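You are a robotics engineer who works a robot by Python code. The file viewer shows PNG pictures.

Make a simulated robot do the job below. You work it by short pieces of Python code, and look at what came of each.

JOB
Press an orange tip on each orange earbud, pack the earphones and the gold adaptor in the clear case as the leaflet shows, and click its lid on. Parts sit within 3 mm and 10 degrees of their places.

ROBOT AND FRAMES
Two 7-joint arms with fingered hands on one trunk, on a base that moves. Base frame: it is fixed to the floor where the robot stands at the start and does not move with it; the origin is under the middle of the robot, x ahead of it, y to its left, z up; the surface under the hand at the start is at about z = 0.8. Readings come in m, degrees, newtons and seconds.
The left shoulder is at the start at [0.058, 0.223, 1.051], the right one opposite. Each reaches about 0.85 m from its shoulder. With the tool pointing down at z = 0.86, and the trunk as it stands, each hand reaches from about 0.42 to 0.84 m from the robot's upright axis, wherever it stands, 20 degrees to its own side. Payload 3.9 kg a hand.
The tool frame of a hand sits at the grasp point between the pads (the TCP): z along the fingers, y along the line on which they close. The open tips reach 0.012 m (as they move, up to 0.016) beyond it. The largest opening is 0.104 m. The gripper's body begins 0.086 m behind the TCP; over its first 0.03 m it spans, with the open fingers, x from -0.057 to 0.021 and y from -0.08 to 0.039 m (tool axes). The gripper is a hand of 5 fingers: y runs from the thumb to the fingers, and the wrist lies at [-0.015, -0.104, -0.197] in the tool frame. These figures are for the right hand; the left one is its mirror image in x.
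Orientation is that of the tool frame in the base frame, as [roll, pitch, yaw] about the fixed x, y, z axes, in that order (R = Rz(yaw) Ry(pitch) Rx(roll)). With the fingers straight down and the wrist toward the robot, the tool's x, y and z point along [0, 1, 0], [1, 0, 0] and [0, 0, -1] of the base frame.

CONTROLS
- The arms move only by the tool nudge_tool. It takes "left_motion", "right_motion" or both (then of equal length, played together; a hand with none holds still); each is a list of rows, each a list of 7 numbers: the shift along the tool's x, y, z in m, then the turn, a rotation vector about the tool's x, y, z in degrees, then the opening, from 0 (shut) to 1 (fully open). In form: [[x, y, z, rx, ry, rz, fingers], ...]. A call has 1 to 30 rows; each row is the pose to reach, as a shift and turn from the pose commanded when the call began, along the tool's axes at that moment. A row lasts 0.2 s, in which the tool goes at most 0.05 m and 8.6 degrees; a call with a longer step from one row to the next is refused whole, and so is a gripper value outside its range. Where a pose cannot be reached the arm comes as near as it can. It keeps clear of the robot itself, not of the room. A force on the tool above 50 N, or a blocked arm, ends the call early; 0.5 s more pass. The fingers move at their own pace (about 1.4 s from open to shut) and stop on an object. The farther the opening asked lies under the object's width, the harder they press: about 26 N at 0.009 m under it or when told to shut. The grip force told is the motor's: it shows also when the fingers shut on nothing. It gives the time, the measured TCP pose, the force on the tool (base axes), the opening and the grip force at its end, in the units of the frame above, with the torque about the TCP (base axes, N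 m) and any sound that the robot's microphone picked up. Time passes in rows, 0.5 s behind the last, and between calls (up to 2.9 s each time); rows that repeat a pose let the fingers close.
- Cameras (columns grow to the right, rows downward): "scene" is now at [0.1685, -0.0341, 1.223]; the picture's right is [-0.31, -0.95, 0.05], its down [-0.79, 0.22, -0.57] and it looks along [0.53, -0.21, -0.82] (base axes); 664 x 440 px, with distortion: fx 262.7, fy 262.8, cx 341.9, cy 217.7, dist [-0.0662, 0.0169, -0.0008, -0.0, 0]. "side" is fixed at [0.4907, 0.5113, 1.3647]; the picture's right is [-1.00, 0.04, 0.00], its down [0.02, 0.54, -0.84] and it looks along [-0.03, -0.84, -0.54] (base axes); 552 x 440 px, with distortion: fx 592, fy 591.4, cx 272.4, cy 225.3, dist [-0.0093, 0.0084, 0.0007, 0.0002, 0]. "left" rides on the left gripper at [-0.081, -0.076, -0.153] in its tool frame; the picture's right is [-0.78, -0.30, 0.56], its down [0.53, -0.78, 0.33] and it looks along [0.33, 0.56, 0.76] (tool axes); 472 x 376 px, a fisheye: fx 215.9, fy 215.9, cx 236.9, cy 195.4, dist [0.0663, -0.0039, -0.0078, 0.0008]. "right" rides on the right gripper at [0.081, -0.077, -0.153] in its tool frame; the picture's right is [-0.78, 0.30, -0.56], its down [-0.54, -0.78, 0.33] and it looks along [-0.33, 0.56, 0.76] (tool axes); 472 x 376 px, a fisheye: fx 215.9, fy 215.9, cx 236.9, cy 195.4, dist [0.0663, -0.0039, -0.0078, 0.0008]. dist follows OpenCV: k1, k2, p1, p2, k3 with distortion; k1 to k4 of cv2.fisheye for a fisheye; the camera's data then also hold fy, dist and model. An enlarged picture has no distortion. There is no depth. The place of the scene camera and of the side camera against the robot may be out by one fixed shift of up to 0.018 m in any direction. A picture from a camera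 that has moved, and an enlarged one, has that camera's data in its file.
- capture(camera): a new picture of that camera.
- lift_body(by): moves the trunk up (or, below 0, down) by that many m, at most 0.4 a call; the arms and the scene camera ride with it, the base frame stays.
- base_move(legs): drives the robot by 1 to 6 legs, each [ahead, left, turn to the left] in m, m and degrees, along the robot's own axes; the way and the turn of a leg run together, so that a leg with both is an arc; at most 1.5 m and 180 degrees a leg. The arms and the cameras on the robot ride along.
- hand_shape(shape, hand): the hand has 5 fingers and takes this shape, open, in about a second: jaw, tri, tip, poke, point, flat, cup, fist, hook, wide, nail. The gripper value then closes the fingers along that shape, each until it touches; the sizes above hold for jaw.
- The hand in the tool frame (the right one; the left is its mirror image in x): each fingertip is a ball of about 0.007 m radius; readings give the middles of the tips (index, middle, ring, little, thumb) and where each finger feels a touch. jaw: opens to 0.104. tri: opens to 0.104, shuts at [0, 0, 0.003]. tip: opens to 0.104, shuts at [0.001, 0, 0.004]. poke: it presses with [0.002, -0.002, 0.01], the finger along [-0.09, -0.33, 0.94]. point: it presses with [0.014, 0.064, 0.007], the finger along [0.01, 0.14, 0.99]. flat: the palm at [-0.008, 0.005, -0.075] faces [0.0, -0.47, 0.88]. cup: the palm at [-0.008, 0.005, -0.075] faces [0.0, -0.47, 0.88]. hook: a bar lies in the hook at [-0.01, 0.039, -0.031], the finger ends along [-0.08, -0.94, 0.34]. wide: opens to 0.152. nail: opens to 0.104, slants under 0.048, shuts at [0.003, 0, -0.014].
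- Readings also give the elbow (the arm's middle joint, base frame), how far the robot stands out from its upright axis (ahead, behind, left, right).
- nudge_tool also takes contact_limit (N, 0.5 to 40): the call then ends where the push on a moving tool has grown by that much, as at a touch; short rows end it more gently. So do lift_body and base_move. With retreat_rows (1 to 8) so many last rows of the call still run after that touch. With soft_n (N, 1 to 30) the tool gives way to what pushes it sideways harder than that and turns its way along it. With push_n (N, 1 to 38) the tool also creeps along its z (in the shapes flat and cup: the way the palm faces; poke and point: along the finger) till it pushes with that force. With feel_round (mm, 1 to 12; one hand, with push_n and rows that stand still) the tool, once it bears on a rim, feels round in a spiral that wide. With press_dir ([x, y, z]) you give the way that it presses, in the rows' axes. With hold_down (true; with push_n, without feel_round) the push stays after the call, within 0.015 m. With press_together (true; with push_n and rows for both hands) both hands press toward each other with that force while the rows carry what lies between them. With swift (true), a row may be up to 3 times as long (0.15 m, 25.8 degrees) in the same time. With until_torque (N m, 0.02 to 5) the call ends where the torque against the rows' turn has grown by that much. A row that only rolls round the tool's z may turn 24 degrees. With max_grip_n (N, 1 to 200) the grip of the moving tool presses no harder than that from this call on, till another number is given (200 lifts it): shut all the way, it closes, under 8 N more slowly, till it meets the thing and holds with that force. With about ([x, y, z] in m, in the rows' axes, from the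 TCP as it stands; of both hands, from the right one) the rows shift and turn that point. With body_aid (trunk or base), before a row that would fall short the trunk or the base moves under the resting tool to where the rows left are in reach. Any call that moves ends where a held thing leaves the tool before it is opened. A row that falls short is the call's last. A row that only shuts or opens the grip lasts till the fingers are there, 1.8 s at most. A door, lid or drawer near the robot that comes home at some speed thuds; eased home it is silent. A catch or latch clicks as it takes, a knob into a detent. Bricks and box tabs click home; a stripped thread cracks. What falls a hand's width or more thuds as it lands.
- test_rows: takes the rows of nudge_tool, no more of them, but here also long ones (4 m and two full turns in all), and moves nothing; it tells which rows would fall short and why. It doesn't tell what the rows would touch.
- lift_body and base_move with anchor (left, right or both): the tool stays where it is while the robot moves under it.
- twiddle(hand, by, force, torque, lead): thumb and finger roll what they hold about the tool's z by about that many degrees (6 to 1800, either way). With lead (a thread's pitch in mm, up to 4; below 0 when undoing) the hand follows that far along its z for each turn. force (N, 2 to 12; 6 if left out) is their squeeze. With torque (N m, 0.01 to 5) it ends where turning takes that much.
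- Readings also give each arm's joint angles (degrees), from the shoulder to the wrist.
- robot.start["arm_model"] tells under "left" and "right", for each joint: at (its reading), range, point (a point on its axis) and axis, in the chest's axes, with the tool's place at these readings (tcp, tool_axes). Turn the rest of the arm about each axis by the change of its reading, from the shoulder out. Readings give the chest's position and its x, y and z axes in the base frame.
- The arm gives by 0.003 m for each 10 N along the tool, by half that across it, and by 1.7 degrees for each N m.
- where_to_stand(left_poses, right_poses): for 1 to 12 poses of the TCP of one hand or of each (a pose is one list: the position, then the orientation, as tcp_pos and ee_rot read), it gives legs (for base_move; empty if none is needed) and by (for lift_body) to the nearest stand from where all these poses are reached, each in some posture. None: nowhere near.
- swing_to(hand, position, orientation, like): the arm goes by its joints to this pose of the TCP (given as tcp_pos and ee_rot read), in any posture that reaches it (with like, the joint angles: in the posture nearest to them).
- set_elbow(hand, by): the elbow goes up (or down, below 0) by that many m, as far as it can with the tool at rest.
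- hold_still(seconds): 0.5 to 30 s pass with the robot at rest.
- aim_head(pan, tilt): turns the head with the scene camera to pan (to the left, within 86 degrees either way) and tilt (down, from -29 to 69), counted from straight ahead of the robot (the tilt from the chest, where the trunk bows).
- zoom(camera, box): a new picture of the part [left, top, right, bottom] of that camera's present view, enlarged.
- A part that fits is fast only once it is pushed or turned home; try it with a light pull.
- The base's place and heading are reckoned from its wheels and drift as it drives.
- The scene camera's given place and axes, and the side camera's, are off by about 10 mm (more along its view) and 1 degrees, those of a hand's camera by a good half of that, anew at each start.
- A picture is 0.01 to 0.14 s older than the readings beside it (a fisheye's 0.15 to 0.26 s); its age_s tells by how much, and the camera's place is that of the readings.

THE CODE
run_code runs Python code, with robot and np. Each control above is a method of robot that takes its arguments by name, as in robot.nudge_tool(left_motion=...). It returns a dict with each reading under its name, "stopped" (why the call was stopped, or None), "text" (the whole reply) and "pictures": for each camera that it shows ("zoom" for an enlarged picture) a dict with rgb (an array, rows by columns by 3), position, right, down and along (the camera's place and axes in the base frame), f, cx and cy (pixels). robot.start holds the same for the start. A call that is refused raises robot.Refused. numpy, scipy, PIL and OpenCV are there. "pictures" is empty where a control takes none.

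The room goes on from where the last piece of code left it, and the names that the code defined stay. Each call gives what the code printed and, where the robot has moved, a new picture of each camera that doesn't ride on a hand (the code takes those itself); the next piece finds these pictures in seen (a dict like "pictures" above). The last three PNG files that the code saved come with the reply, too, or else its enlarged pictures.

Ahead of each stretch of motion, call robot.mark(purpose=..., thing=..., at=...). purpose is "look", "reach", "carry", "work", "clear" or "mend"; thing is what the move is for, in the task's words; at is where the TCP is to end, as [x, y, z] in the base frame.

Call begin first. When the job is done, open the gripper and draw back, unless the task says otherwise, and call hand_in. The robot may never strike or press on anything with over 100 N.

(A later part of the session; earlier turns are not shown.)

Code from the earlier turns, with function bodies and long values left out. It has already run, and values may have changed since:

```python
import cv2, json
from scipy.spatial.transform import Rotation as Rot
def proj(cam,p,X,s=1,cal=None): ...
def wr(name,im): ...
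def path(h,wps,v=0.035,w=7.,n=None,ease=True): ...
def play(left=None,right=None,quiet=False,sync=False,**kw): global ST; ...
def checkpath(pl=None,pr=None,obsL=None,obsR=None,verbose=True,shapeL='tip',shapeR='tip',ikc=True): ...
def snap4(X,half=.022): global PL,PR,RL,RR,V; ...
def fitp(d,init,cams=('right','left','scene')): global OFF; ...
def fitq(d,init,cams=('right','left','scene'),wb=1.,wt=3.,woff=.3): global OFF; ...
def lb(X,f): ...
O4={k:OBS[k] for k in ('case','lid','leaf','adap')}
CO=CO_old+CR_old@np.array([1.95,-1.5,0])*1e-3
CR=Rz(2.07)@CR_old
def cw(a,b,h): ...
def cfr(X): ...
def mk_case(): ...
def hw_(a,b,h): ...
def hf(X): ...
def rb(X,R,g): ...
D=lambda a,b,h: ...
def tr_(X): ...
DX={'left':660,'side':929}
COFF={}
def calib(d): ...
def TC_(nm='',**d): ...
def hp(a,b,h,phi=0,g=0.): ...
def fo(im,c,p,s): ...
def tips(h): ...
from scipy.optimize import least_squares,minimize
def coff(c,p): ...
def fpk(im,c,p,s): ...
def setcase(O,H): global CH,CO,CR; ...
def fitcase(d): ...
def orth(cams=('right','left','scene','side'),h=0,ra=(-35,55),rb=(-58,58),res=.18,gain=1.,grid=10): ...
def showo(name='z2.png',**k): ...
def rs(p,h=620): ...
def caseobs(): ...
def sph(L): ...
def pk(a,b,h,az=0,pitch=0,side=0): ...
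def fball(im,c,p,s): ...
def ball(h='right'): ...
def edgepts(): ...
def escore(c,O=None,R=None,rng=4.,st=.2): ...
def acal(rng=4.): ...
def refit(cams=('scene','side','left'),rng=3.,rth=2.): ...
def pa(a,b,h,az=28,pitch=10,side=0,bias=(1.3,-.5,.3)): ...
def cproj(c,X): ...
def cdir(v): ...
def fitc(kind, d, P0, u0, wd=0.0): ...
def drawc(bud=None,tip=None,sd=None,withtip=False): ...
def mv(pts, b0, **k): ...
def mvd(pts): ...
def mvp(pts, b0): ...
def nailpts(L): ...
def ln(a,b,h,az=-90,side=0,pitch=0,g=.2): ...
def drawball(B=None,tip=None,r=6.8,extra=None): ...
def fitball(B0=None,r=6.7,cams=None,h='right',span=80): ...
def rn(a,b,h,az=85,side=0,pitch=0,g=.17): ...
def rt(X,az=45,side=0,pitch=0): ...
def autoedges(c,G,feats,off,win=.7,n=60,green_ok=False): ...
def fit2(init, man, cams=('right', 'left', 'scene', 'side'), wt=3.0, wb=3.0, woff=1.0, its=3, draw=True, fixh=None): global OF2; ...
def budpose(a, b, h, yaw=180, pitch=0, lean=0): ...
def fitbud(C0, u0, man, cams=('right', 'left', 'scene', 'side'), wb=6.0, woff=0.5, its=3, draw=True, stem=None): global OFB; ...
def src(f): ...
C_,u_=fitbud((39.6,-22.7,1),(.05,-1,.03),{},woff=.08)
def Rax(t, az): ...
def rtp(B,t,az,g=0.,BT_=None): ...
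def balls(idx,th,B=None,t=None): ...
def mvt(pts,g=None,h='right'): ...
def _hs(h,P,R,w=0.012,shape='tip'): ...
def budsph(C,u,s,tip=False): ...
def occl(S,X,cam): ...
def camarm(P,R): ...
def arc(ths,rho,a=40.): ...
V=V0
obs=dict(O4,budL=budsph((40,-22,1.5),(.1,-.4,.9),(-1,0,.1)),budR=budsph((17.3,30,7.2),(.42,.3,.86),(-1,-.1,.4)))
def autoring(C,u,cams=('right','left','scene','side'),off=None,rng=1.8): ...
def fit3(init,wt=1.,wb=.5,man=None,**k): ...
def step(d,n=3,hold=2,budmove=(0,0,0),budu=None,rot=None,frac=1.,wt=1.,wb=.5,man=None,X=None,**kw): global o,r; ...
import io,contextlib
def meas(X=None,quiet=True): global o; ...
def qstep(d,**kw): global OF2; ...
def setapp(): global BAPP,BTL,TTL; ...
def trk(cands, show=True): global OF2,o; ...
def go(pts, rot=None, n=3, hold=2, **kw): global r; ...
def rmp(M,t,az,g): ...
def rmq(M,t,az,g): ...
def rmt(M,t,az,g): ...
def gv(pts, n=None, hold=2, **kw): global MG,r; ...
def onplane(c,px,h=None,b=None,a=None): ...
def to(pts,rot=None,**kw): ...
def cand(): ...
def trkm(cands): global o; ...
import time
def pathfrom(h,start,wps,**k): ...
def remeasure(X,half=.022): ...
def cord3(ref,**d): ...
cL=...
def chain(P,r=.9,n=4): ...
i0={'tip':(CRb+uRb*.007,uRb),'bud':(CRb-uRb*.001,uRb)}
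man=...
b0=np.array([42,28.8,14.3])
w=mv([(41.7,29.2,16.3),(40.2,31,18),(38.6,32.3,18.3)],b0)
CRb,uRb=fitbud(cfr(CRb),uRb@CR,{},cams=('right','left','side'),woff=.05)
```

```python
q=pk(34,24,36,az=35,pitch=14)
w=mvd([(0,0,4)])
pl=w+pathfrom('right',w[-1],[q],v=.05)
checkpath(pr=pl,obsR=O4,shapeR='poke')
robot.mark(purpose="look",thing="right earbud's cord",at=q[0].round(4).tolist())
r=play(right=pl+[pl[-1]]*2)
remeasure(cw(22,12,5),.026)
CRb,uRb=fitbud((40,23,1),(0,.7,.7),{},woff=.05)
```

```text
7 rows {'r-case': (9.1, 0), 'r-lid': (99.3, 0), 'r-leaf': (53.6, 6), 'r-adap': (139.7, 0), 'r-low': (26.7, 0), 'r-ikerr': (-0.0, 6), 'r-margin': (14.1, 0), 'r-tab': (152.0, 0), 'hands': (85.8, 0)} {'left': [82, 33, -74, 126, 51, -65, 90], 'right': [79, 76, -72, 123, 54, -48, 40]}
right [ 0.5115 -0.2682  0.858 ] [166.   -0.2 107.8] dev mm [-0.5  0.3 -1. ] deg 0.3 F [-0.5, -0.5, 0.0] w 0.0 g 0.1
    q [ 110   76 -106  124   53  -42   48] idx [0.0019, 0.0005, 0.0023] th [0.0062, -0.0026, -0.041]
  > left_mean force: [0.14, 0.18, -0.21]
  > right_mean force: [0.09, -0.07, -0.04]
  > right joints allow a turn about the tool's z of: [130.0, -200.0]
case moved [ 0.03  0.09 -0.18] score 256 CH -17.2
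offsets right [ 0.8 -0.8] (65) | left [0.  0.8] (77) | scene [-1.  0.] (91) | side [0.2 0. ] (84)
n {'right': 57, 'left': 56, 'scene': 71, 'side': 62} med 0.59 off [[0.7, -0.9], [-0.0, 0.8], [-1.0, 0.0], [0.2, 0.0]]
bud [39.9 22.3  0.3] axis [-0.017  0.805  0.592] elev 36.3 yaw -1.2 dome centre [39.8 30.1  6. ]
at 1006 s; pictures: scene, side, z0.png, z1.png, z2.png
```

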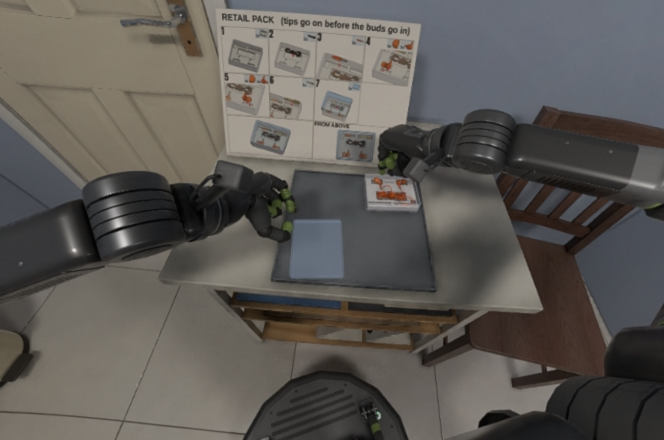

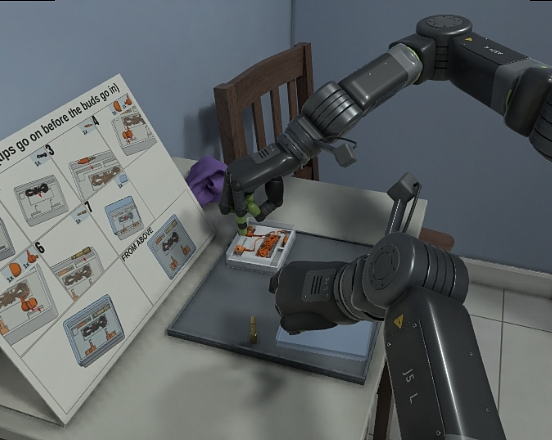

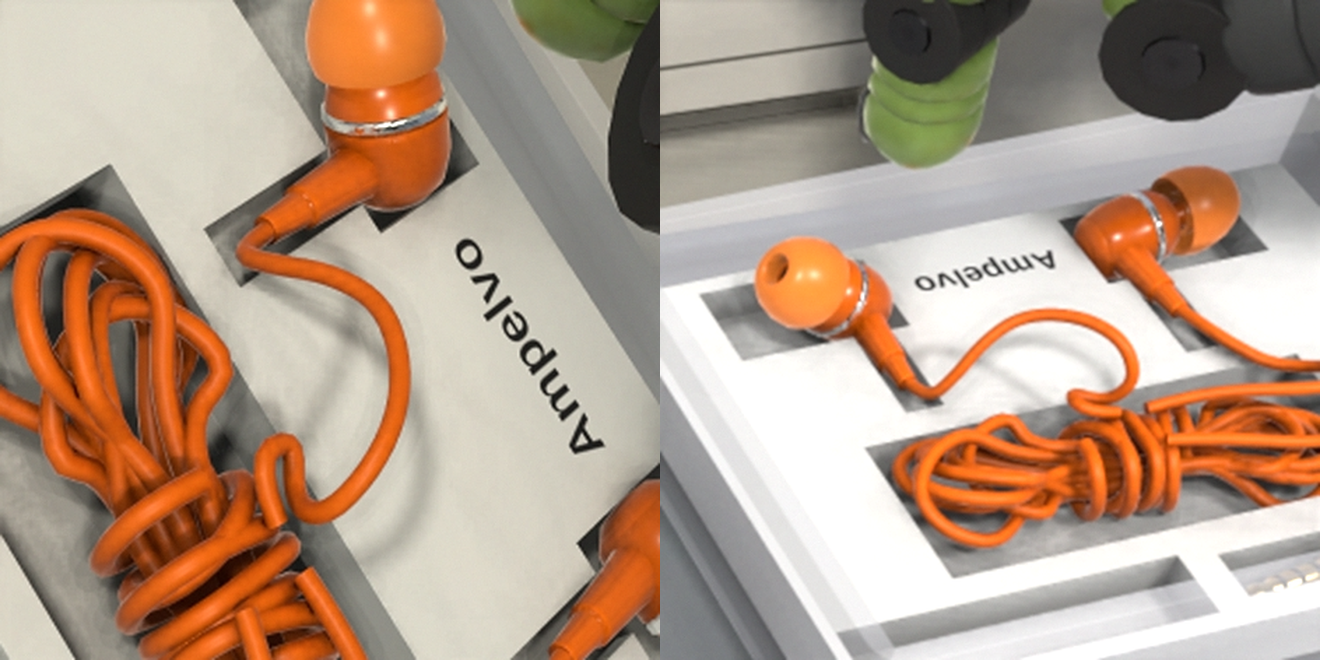

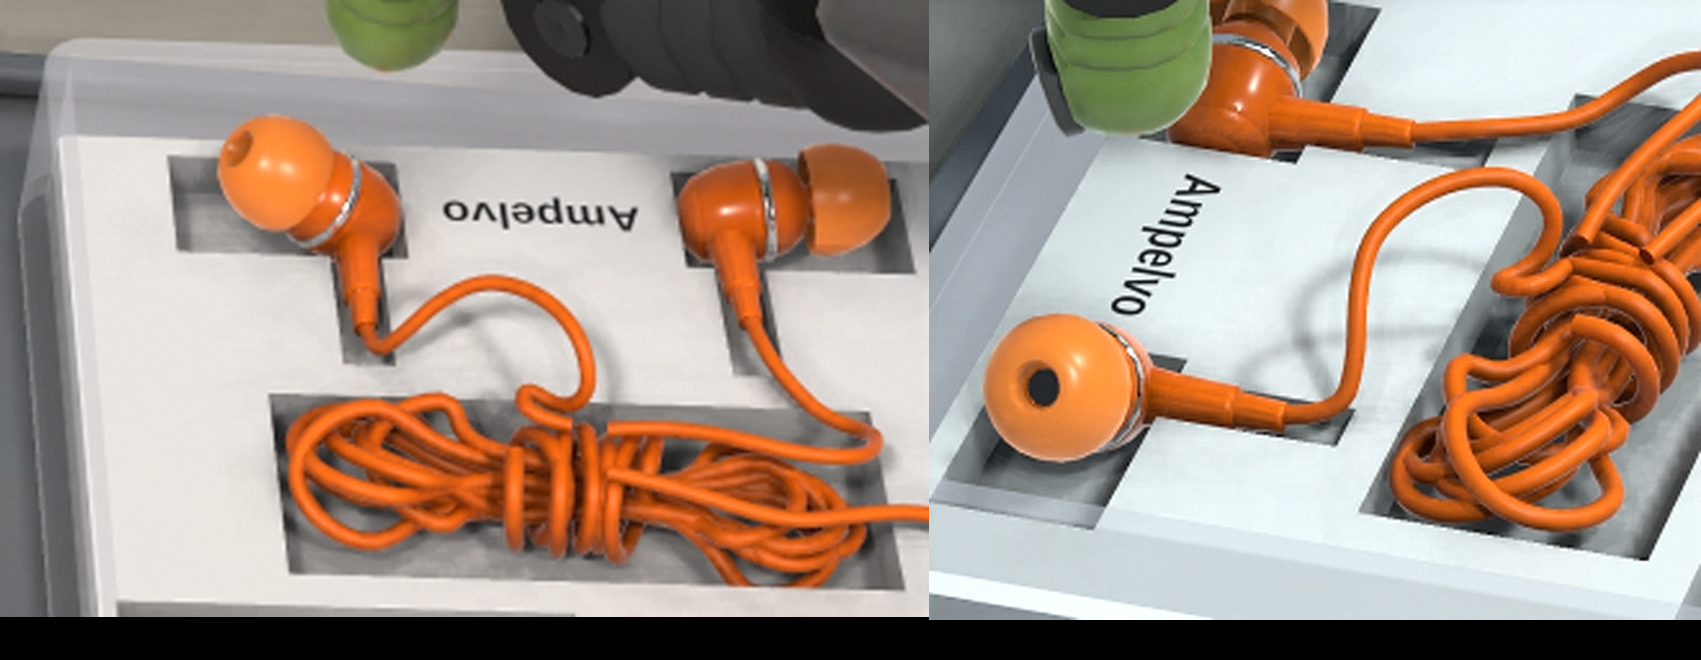

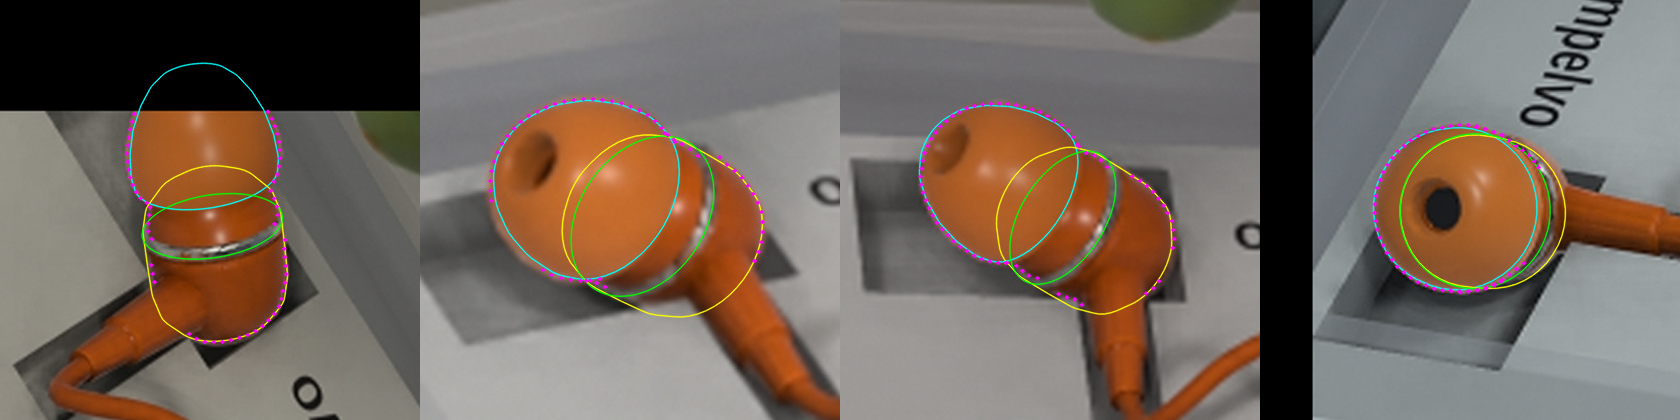

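```python
dR=dict(scene=[(366,325),(372,341),(382,347),(397,339),(420,316),(445,296),(470,285),(495,282),(520,287),(548,303),(572,330),(585,360),(587,385),(578,402),(562,405),(545,396),(531,391),(524,399),(530,412),(550,421),(572,424)],
 right=[(268,228),(252,241),(247,252),(256,259),(280,264),(310,271),(340,281),(368,298),(388,325),(398,360),(398,400),(388,440),(368,475),(342,502),(316,513),(299,502),(294,475),(292,450),(281,441),(268,455),(265,485),(275,525)],
 left=[(905,378),(918,388),(930,393),(942,386),(960,365),(980,343),(1005,325),(1035,315),(1065,317),(1095,325),(1118,343),(1131,365),(1131,385),(1118,396),(1098,397),(1082,394),(1073,399),(1082,408),(1100,411),(1122,413)],
 side=[(1285,413),(1310,413),(1332,406),(1347,388),(1354,355),(1356,310),(1360,270),(1374,235),(1400,208),(1435,188),(1470,177),(1500,177),(1528,187),(1548,208),(1553,232),(1545,255),(1525,269),(1506,274),(1499,283),(1510,290),(1535,285),(1570,266)])
cR=cord3('scene',**dR)
print('length',np.linalg.norm(np.diff(cR,axis=0),axis=1).sum())
T_=np.diff(cR[::-1],axis=0);T_/=np.linalg.norm(T_,axis=1)[:,None]
print(np.c_[np.degrees(np.unwrap(np.arctan2(T_[:,1],T_[:,0]))),np.degrees(np.arcsin(T_[:,2]))].round())
```

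```text
(366, 325) [22.5 20.8  0.4] 0.28
(372, 341) [19.4 20.6  1.2] 0.16
(382, 347) [19.3 19.4  0.4] 0.23
(397, 339) [17.4 18.6  3.8] 0.45
(420, 316) [17.5 16.8  7.4] 0.30
(445, 296) [17.7 14.6 10.4] 0.15
(470, 285) [17.2 12.4 12.6] 0.08
(495, 282) [15.8 10.3 14.8] 0.08
(520, 287) [16.   7.4 13.8] 0.22
(548, 303) [13.3  4.9 14.4] 0.08
(572, 330) [ 9.6  2.8 14.4] 0.19
(585, 360) [ 6.5  1.6 13.2] 0.22
(587, 385) [ 5.   1.1 11. ] 0.30
(578, 402) [4.7 1.6 8.6] 0.36
(562, 405) [5.5 2.9 7.2] 0.25
(545, 396) [7.  4.4 6.8] 0.16
(531, 391) [7.3 6.  7.2] 0.11
(524, 399) [6.7 6.7 6.6] 0.23
(530, 412) [5.  6.3 6.6] 0.21
(550, 421) [3.7 4.3 6.6] 0.18
(572, 424) [3.  2.1 7. ] 0.47
length 56.18032294720898
[[  72.  -10.]
 [  59.    0.]
 [  13.    0.]
 [ -49.   32.]
 [-101.  -14.]
 [-135.   10.]
 [-122.   42.]
 [ -62.   76.]
 [  19.   55.]
 [  21.   20.]
 [  30.    0.]
 [  43.   -9.]
 [  95.   19.]
 [  55.  -41.]
 [  79.  -44.]
 [  95.  -54.]
 [  92.  -63.]
 [  23.  -58.]
 [  87.   34.]
 [   3.  -14.]]
at 1006 s; pictures: none, as the robot has not moved
```

```python
from scipy.interpolate import splprep,splev,CubicSpline
def resamp(P,n):
    P=np.array(P,float);t=np.r_[0,np.cumsum(np.linalg.norm(np.diff(P,axis=0),axis=1))];s=CubicSpline(t,P)(np.linspace(0,t[-1],400));t=np.r_[0,np.cumsum(np.linalg.norm(np.diff(s,axis=0),axis=1))]
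    tt=np.linspace(0,t[-1],n);return np.c_[[np.interp(tt,t,s[:,k]) for k in range(P.shape[1])]].T
def cordfit(P0,d,n=22,ws=.35):
    L={}
    for c,P in d.items():
        sc=V[c]['f']/np.linalg.norm(CO-V[c]['position'])*1e-3;q=(np.array(P,float)-[DX.get(c,0),0])/1.4-COFF.get(c,0)*sc;L[c]=(resamp(q,300),resamp(q,40),sc)
    X0=resamp(P0,n)
    def res(x):
        X=x.reshape(-1,3);D=CubicSpline(np.arange(n),X)(np.linspace(0,n-1,200));W=CO+D@CR.T*1e-3;e=[]
        for c,(q,qs,sc) in L.items():
            uv=proj(c,V[c],W);e+=list(np.linalg.norm(qs[:,None]-uv[None],axis=2).min(1)/sc)+list(np.linalg.norm(uv[::5,None]-q[None],axis=2).min(1)/sc)
        sl=np.linalg.norm(np.diff(X,axis=0),axis=1)
        return np.r_[e,ws*np.diff(X,3,axis=0).ravel(),sl-sl.mean()]
    s=least_squares(res,X0.ravel(),max_nfev=40);return s.x.reshape(-1,3)
def ptwist(P,t0,t1,n0=(0,0,1.)):
    T=np.diff(P,axis=0);T=np.vstack([t0,T,t1]);T=T/np.linalg.norm(T,axis=1)[:,None];n=np.array(n0,float)
    for u,v in zip(T[:-1],T[1:]):
        ax=np.cross(u,v);s=np.linalg.norm(ax)
        if s>1e-9: n=Rot.from_rotvec(ax/s*np.arctan2(s,u@v)).apply(n)
    return np.degrees(np.arctan2(n[2],n[1]))   # angle of the carried normal about +a, from +b
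XR=cordfit(cR[::-1],dR);print(XR.round(1),np.linalg.norm(np.diff(XR,axis=0),axis=1).sum())
XL=resamp(cL[::-1],22)
aR=ptwist(resamp(XR,80),(0,1,0),(1,0,0));aL=ptwist(resamp(XL,80),(0,-1,0),(1,0,0))
XLm=XL*[1,-1,1];aM=ptwist(resamp(XLm,80),(0,1,0),(1,0,0))
print('carried normal: R %.0f  L %.0f  mirrored L %.0f'%(aR,aL,aM),'len L',np.linalg.norm(np.diff(XL,axis=0),axis=1).sum())
```

```text
[[ 2.8  2.5  7. ]
 [ 4.3  5.3  6.7]
 [ 6.4  7.   6.6]
 [ 7.5  5.8  7. ]
 [ 5.7  3.7  7.4]
 [ 4.4  1.9  9.1]
 [ 5.   1.3 11.5]
 [ 6.8  1.7 13.5]
 [ 9.2  2.8 14.6]
 [11.5  4.1 15. ]
 [13.6  5.8 14.8]
 [15.3  7.7 14.5]
 [16.4  9.7 14. ]
 [17.3 11.8 12.9]
 [17.7 13.7 11.4]
 [17.7 15.5  9.5]
 [17.3 17.2  7.5]
 [16.9 18.7  5.2]
 [17.2 19.9  3.1]
 [18.6 20.6  1.4]
 [20.9 20.9  0.6]
 [23.5 21.1  0.3]] 54.41962246177622
carried normal: R -69  L 152  mirrored L 28 len L 60.06924617110216
at 1006 s; pictures: none, as the robot has not moved
```

```python
def skew(v): return np.array([[0,-v[2],v[1]],[v[2],0,-v[0]],[-v[1],v[0],0]])
def hmin(x):
    a,b=x[:2]
    if abs(a)<7.5 and abs(b)<30: return 7. if abs(b)<9 else 6.
    return -.9 if (17<a<33 and 18.4<b<23.9) else 1.2
def rodstep(X,cons):
    # cons: list of (node,dir,amount); both ends clamped; least joint change
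    n=len(X);J=lambda j:np.hstack([-skew(X[j]-X[i]) if i<j else np.zeros((3,3)) for i in range(n)])
    A=[J(n-1),np.hstack([np.eye(3)]*n)*10];b=[XE-X[-1],np.zeros(3)]
    for j,d,m in cons: A.append((np.array(d)@J(j))[None]);b.append([m])
    A=np.vstack(A);w=A.T@np.linalg.solve(A@A.T+1e-3*np.eye(len(A)),np.concatenate(b));w=w.reshape(n,3)
    Y=[X[0]];R=np.eye(3)
    for i in range(n-1): R=R@Rot.from_rotvec(w[i]).as_matrix();Y.append(Y[-1]+R@(X[i+1]-X[i]))
    return np.array(Y)
XE=XR[-1].copy()
def simpush(X,Bs):
    X=X.copy();a0=ptwist(X,(0,1,0),(1,0,0));log=[a0]
    for B in resamp(Bs,60):
        for it in range(3):
            D=X-B;D[:,2]=np.minimum(D[:,2],0) if False else np.where(D[:,2]>0,0,D[:,2]);d=np.linalg.norm(D,axis=1);j=d.argmin();cons=[]
            if d[j]<7.6: cons.append((j,D[j]/d[j],min(7.6-d[j],.6)))
            if not cons: break
            k=[i for i in range(4,len(X)-2) if X[i,2]<hmin(X[i])-.1 and i!=j]
            cons+=[(i,(0,0,1.),min(hmin(X[i])-X[i,2],.3)) for i in k[:3]]
            X=rodstep(X,cons)
        log.append(ptwist(X,(0,1,0),(1,0,0)))
    return X,np.degrees(np.unwrap(np.radians(log)))[-1]
import matplotlib
matplotlib.use('Agg');import matplotlib.pyplot as plt
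C_={'A':[(20,-2,15.5),(14,4,15.5),(8,10,16),(2,16,17)],'B':[(24,8,15),(16,9,15),(9,10,15.5),(2,11,17)],'C':[(12,-7,15),(11,1,15),(10,8,15.5),(8,16,16.5)],'D':[(20,-2,18),(14,4,18),(8,10,18),(2,16,18)],'E':[(13,5,24),(13,5,20),(13,5,17),(13,5,14)]}
fig,ax=plt.subplots(2,5,figsize=(17,7))
for i,(k,Bs) in enumerate(C_.items()):
    X,a=simpush(XR,Bs);print(k,'carried normal %.0f'%a,'top %.1f'%X[:,2].max())
    for Y,c in ((XR,'c'),(X,'r')): ax[0,i].plot(-Y[:,1],Y[:,0],c+'.-');ax[1,i].plot(-Y[:,1],Y[:,2],c+'.-')
    Bs=np.array(Bs);ax[0,i].plot(-Bs[:,1],Bs[:,0],'g');ax[0,i].set_title(k);ax[0,i].axis('equal');ax[1,i].axis('equal')
plt.savefig('z2.png',dpi=80);plt.close()
```

```text
Traceback (most recent call last):
  File "code735", line 28, in <module>
    import matplotlib
ModuleNotFoundError: No module named 'matplotlib'
at 1006 s; pictures: none, as the robot has not moved
```

```python
def plotc(items,fn='z2.png'):
    ims=[]
    for k,curves in items:
        im=np.full((640,340,3),255,np.uint8)
        top=lambda Y:np.c_[250-Y[:,1]*8,290-Y[:,0]*8].astype(np.int32);sd=lambda Y:np.c_[250-Y[:,1]*8,460-Y[:,2]*8].astype(np.int32);sa=lambda Y:np.c_[80+Y[:,0]*8,625-Y[:,2]*8].astype(np.int32)
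        for Y,c in curves:
            for f in (top,sd,sa): cv2.polylines(im,[f(np.array(Y,float))],False,c,2,cv2.LINE_AA)
        for y in (460,625): cv2.line(im,(0,y),(340,y),(150,150,150));cv2.line(im,(0,y-98),(340,y-98),(200,200,250))
        cv2.putText(im,k,(5,20),0,.6,(0,0,0));ims.append(im)
    wr(fn,np.hstack(ims))
C_={'A':[(20,-2,15.5),(14,4,15.5),(8,10,16),(2,16,17)],'B':[(24,8,15),(16,9,15),(9,10,15.5),(2,11,17)],'C':[(12,-7,15),(11,1,15),(10,8,15.5),(8,16,16.5)],'D':[(20,-2,18),(14,4,18),(8,10,18),(2,16,18)],'E':[(13,5,24),(13,5,20),(13,5,17),(13,5,14)]}
it=[]
for k,Bs in C_.items():
    X,a=simpush(XR,Bs);print(k,'carried normal %.0f'%a,'top %.1f'%X[:,2].max());it.append((k,[(XR,(0,200,200)),(X,(255,0,0)),(Bs,(0,160,0))]))
plotc(it);print(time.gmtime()[3:5])
```

```text
A carried normal -125 top 9.8
B carried normal -135 top 10.3
C carried normal -116 top 11.2
D carried normal -131 top 10.6
E carried normal -15 top 9.6
(16, 51)
at 1006 s; pictures: z2.png
```

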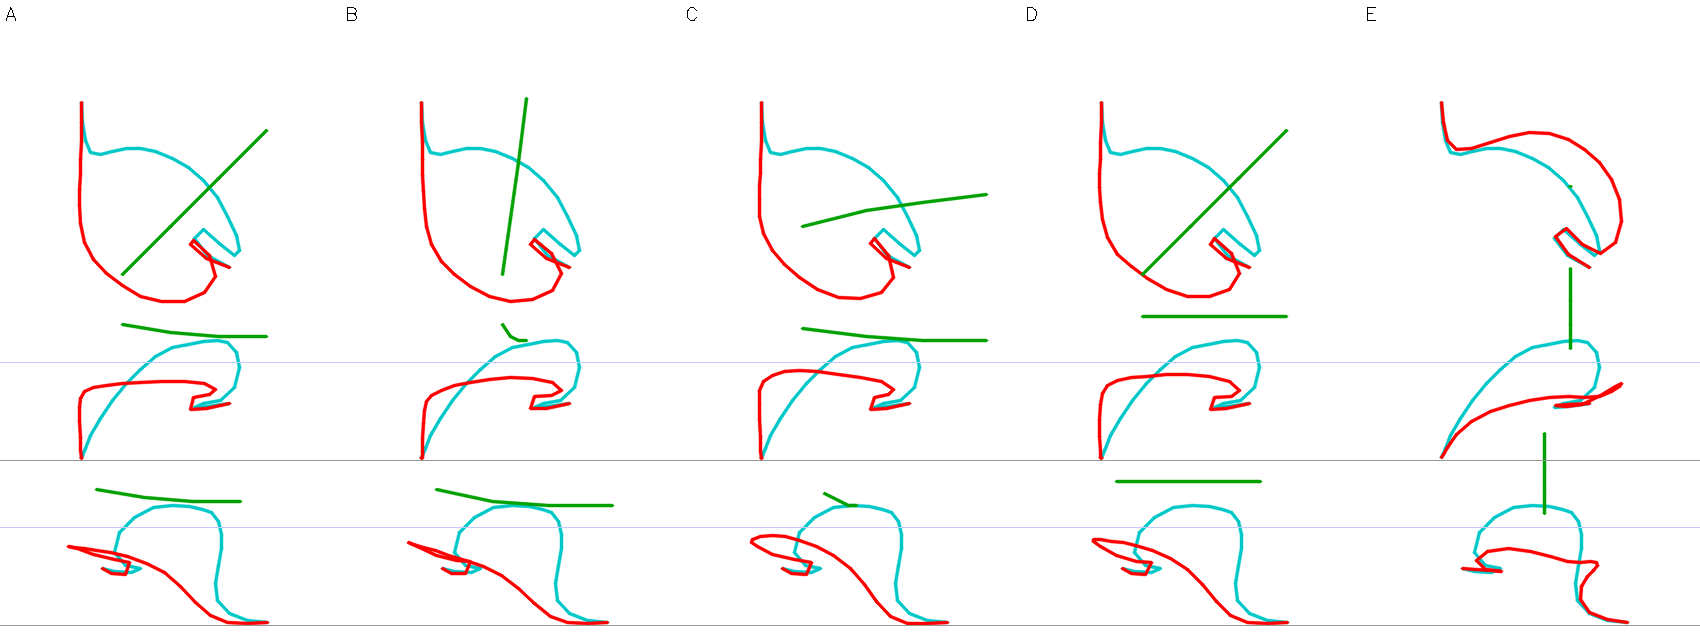

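```python
obs['budR']=budsph(cfr(CRb),uRb@CR,(-1,0,0),True)
pp=lambda a,b,h:pk(a,b,h,az=35,pitch=14)
pl1=path('right',[pp(27,6,27),pp(23.5,1.5,16.5)],v=.04)
pl2=pathfrom('right',pl1[-1],[pp(18,4.5,15.7),pp(12.5,7.5,15.8)],n=6,ease=False)
o5=dict(obs);o5['arch']=chain(XR)
checkpath(pr=pl1,obsR=o5,shapeR='poke');checkpath(pr=pl2+[pp(2,13,17)],obsR=obs,shapeR='poke')
robot.mark(purpose="work",thing="lay the right earbud's cord over the hank",at=pl2[-1][0].round(4).tolist())
r=play(right=pl1+pl2+[pl2[-1]]*2,contact_limit=2.5)
with contextlib.redirect_stdout(io.StringIO()): snap4(cw(16,12,6),.028)
b1=fitball()
```

```text
1 rows {'r-case': (21.3, 0), 'r-lid': (127.8, 0), 'r-leaf': (50.8, 0), 'r-adap': (192.7, 0), 'r-budL': (19.0, 0), 'r-budR': (15.1, 0), 'r-arch': (0.9, 0), 'r-low': (21.3, 0), 'r-ikerr': (-0.0, 0), 'r-margin': (19.4, 0), 'r-tab': (158.0, 0), 'hands': (177.5, 0)} {'left': [82, 33, -74, 126, 51, -65, 90], 'right': [93, 81, -92, 125, 52, -40, 43]}
7 rows {'r-case': (22.5, 6), 'r-lid': (105.2, 6), 'r-leaf': (52.2, 0), 'r-adap': (175.5, 6), 'r-budL': (19.7, 0), 'r-budR': (13.3, 2), 'r-low': (20.5, 2), 'r-ikerr': (-0.0, 6), 'r-margin': (14.7, 6), 'r-tab': (157.0, 0), 'hands': (167.0, 6)} {'left': [82, 33, -74, 126, 51, -65, 90], 'right': [73, 80, -71, 129, 48, -46, 45]}
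right [ 0.4857 -0.2783  0.8386] [166.   -0.2 107.8] dev mm [-1.  -0.4 -0.2] deg 0.2 F [-0.2, -0.6, -0.5] w 0.0 g 0.0
    q [ 106   81 -107  128   48  -40   49] idx [0.0019, 0.0005, 0.0023] th [0.0062, -0.0026, -0.041]
  > left_mean force: [-0.52, 0.04, 0.1]
  > right_mean force: [-0.06, -0.16, 0.31]
  > right joints allow a turn about the tool's z of: [120.0, -20.0]
ball seen [11.9  7.1 16.3] r 6.7 kin [12.4  7.9 16.3] n {'right': 1, 'left': 6, 'scene': 8, 'side': 3} rms 0.23
at 1009 s; pictures: scene, side, z0.png, z1.png
```

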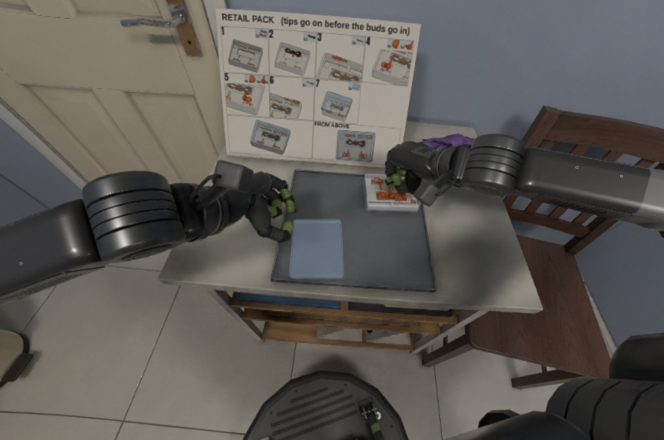

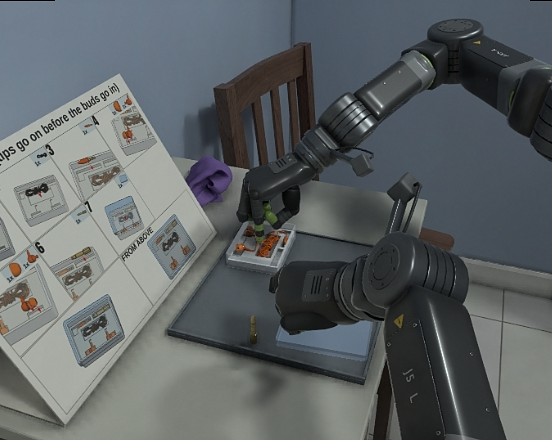

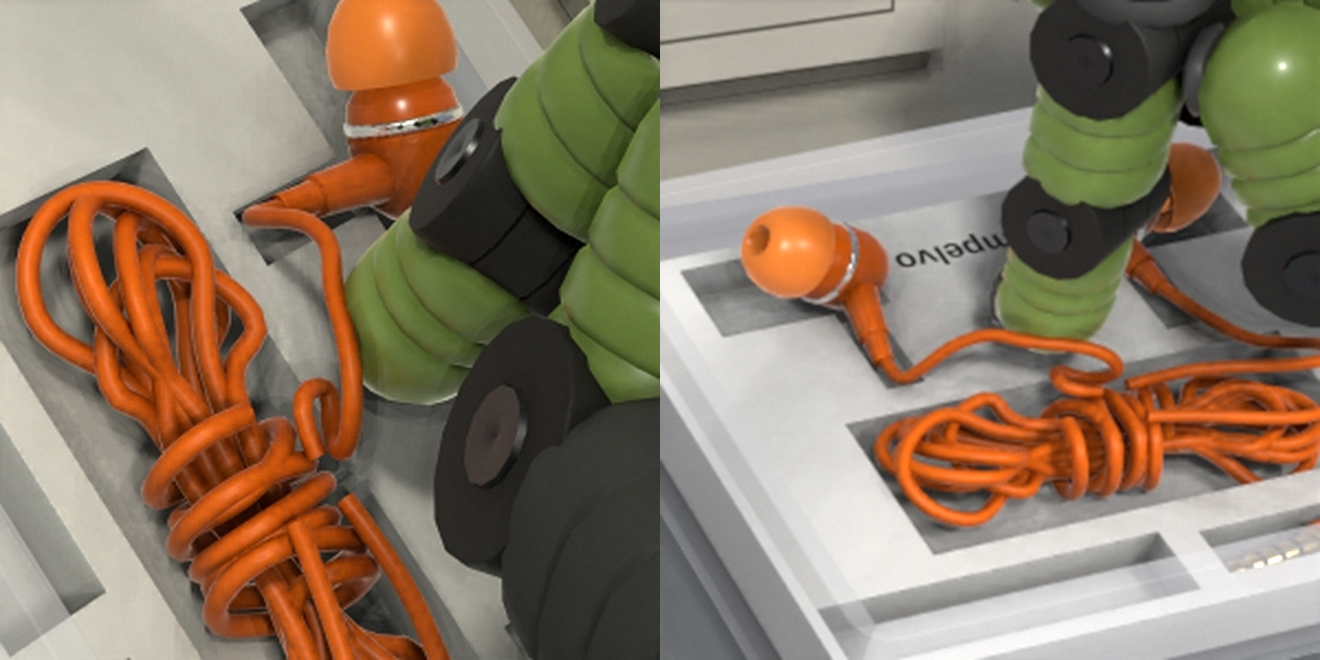

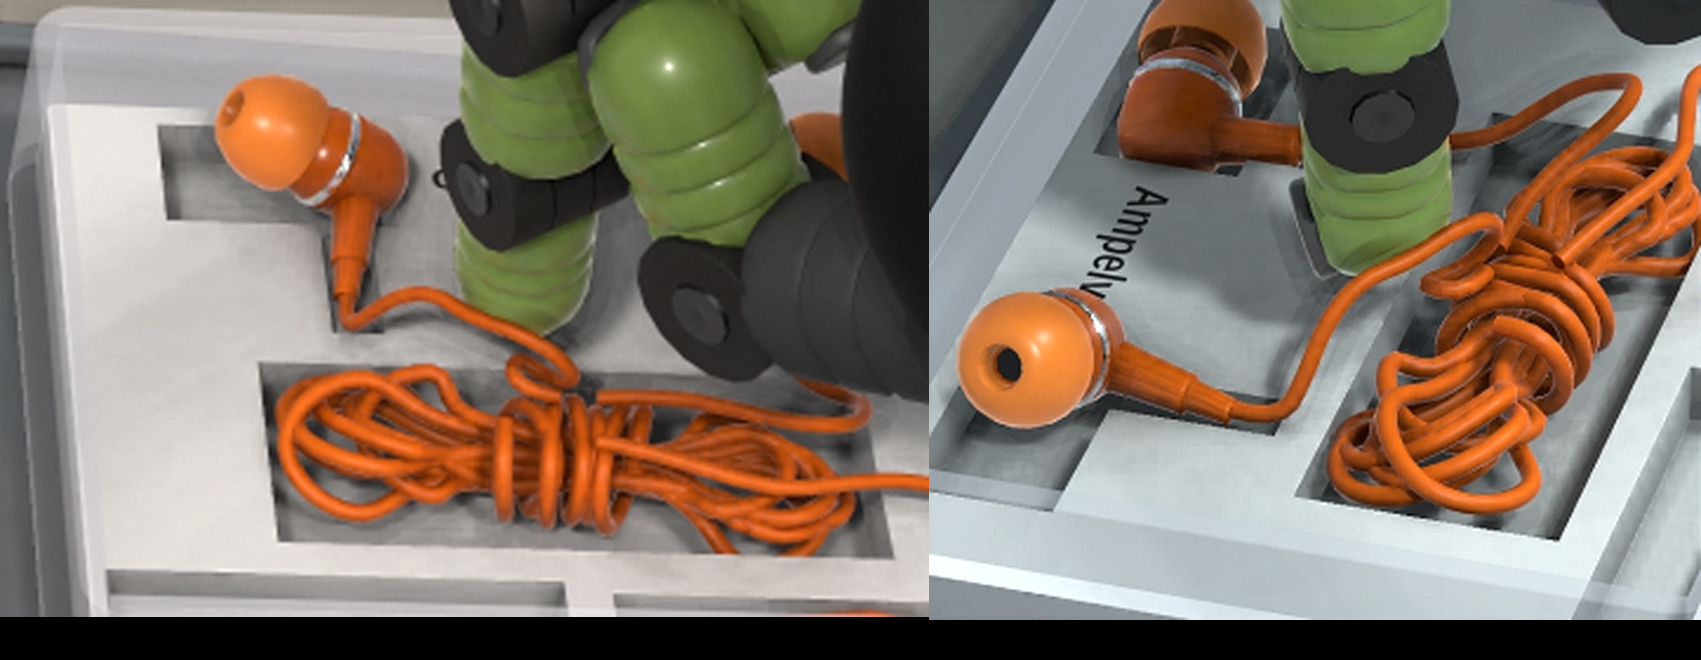

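```python
d2=dict(scene=[(345,296),(346,314),(352,323),(368,314),(390,299),(415,293),(440,298),(470,312),(500,327),(530,343),(555,358),(570,373),(570,383),(555,380),(537,366),(521,359),(513,368),(520,384),(540,395),(562,399)],
 left=[(885,363),(895,373),(907,376),(922,365),(940,349),(965,338),(995,336),(1030,341),(1060,344),(1090,349),(1110,357),(1117,369),(1105,377),(1080,374),(1063,372),(1057,379),(1068,387),(1085,391),(1103,392)],
 side=[(1232,409),(1255,414),(1278,412),(1295,395),(1312,358),(1328,320),(1348,292),(1378,271),(1415,255),(1445,236),(1472,222),(1490,222),(1494,236),(1480,252),(1455,266),(1435,277),(1428,286),(1440,291),(1465,286),(1490,270)],
 right=[(275,205),(255,211),(250,216),(265,216),(290,217),(312,228),(326,252),(334,290),(344,330),(350,375),(349,415),(343,450),(334,440),(332,415),(328,393),(317,385),(305,398),(304,425),(315,455)])
c2=cord3('scene',**d2)
X2=cordfit(c2[::-1],d2);print(X2.round(1),'PT',ptwist(resamp(X2,80),(0,1,0),(1,0,0)))
Cb,ub=fitbud((39.5,22.5,4),(0,.85,.5),{},woff=.1)
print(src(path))
```

```text
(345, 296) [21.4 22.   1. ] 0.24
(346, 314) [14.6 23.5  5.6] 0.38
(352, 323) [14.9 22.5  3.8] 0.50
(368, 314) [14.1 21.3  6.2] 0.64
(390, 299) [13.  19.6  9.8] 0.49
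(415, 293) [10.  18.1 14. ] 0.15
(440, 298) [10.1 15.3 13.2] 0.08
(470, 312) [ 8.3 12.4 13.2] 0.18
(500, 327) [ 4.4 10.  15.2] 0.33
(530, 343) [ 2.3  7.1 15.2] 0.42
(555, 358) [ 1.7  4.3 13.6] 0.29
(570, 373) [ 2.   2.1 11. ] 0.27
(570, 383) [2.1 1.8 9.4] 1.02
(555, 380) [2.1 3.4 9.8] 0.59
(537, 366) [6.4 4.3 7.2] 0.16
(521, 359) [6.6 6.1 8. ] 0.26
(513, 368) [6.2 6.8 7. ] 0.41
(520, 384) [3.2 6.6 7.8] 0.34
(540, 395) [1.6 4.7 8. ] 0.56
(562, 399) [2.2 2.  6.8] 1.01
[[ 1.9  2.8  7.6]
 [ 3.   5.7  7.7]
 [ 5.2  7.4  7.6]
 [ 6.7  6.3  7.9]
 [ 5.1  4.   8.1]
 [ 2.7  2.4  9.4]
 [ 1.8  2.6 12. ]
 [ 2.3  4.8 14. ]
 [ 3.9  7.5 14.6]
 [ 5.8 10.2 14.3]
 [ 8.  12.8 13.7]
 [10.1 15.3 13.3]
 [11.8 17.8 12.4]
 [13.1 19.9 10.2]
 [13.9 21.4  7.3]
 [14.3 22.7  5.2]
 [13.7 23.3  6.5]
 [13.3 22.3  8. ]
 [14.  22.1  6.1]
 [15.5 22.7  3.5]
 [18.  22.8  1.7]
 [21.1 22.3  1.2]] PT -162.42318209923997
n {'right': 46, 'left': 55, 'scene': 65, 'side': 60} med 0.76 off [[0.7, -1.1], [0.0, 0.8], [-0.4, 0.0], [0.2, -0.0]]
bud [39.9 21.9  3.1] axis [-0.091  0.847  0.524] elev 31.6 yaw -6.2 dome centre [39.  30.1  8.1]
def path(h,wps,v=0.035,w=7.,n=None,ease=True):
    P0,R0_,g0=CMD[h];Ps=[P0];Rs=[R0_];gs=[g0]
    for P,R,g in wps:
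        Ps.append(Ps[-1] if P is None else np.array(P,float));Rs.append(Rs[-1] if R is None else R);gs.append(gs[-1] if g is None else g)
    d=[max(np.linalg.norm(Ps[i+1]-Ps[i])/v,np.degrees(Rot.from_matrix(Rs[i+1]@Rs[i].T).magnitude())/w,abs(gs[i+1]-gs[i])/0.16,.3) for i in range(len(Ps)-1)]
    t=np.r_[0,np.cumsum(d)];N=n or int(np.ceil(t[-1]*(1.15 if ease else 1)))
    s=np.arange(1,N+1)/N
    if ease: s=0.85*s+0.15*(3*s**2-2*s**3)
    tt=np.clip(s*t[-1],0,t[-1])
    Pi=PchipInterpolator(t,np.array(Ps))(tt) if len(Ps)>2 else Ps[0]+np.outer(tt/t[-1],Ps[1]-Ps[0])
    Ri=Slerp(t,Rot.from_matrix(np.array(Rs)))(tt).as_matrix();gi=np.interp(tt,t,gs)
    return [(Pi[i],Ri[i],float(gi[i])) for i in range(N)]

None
at 1009 s; pictures: z2.png
```

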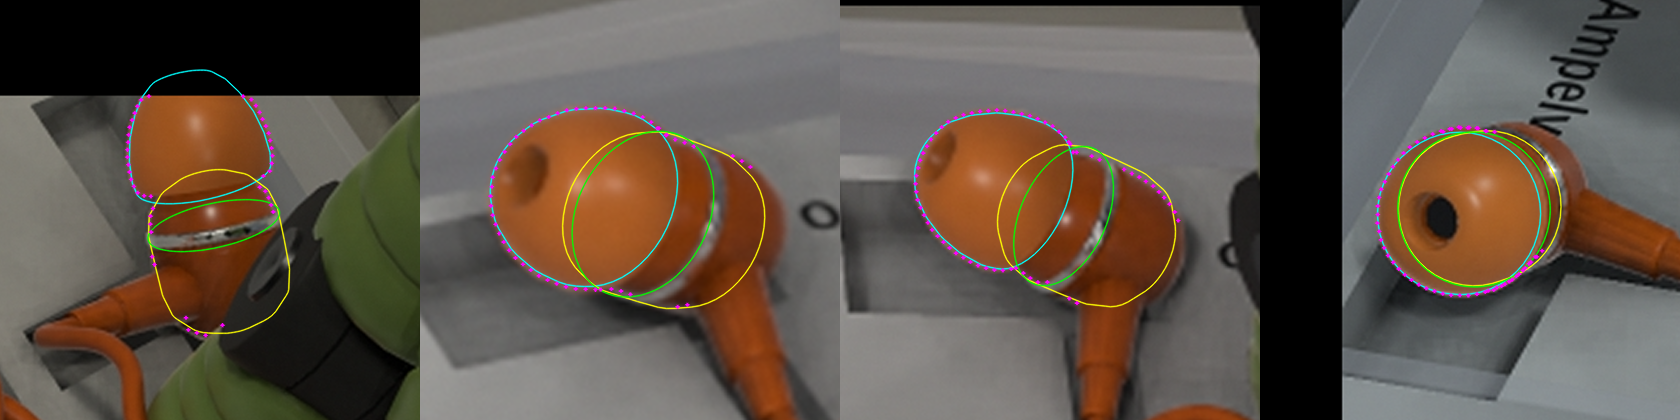

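```python
w=mv([(8.3,9.5,16.4),(4.2,11.8,16.9)],b1)
pl=path('right',w,n=5,ease=False)
r=play(right=pl+[pl[-1]]*2,contact_limit=2.2)
with contextlib.redirect_stdout(io.StringIO()): snap4(cw(16,14,6),.03)
b1=fitball()
```

```text
right [ 0.4804 -0.2712  0.8392] [166.   -0.2 107.8] dev mm [-0.4  0.  -0.3] deg 0.2 F [-0.7, -0.5, 0.2] w 0.0 g 0.0
    q [ 106   80 -106  129   47  -42   51] idx [0.0019, 0.0005, 0.0023] th [0.0062, -0.0026, -0.041]
  > left_mean force: [-0.03, -0.04, 0.15]
  > right_mean force: [0.07, 0.13, -0.22]
  > right joints allow a turn about the tool's z of: [120.0, -20.0]
ball seen [ 4.8 11.5 17.2] r 6.7 kin [ 5.  11.5 16.8] n {'right': 4, 'left': 6, 'scene': 8, 'side': 1} rms 0.22
at 1011 s; pictures: scene, side, z0.png, z1.png
```

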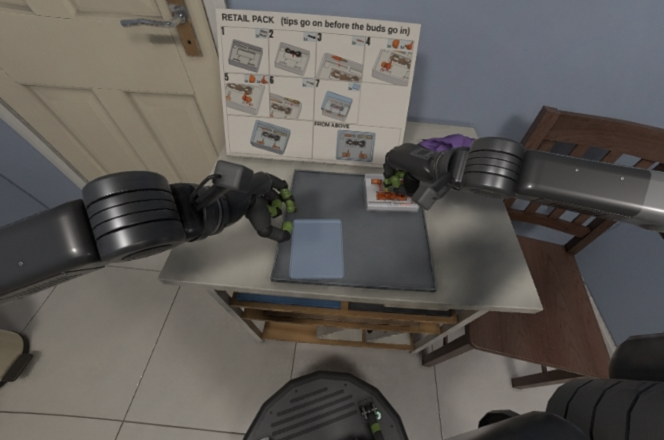

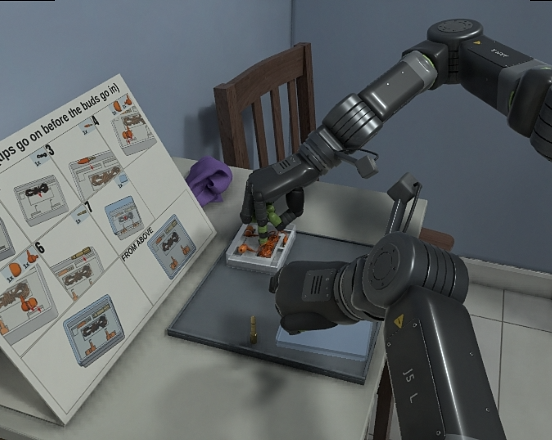

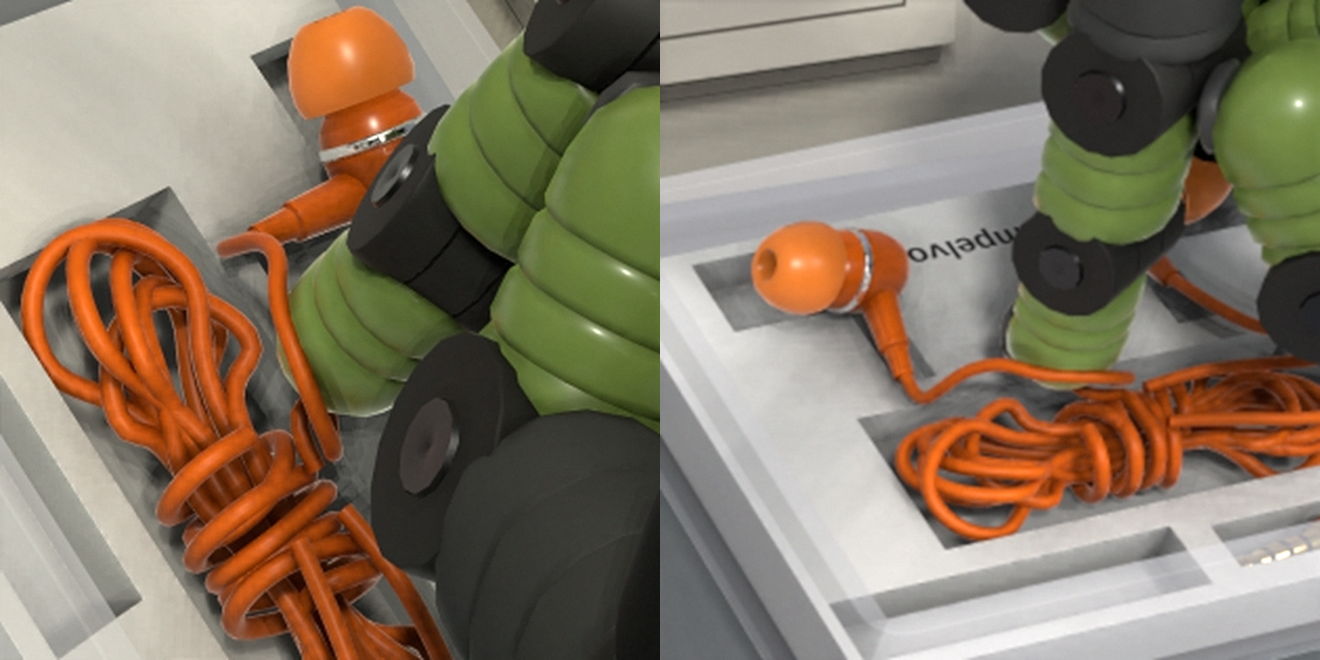

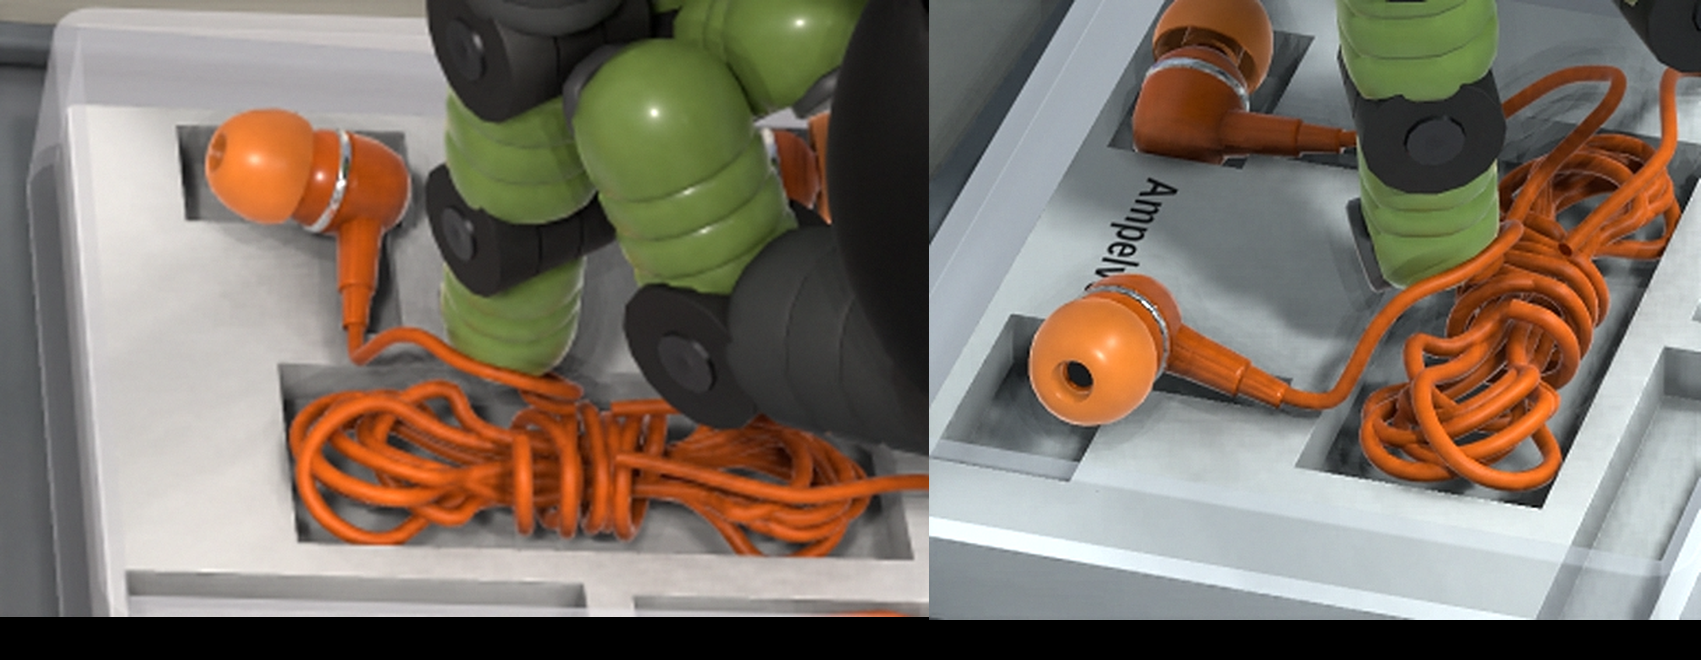

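```python
w=mvd([(1.5,-1,2),(4,-2,9),(8,-2,19)])
robot.mark(purpose="mend",thing="hank and right earbud",at=w[-1][0].round(4).tolist())
r=play(right=w+[w[-1]]*3)
remeasure(cw(14,2,4),.04)
```

```text
right [ 0.4885 -0.2755  0.8584] [166.   -0.2 107.8] dev mm [ 0.7 -0.  -0.1] deg 0.2 F [-0.6, -0.6, 0.7] w 0.0 g 0.1
    q [ 108   80 -104  128   53  -43   47] idx [0.0019, 0.0005, 0.0023] th [0.0062, -0.0026, -0.041]
  > left_mean force: [0.31, 0.06, -0.23]
  > right_mean force: [0.15, 0.01, 0.61]
  > right joints allow a turn about the tool's z of: [120.0, -210.0]
case moved [-0.1  -0.2   0.22] score 238 CH -17.0
offsets right [ 0.6 -1.8] (60) | left [0.  0.6] (69) | scene [-1.2  0. ] (78) | side [0.  0.2] (77)
at 1012 s; pictures: scene, side, z0.png, z1.png
```

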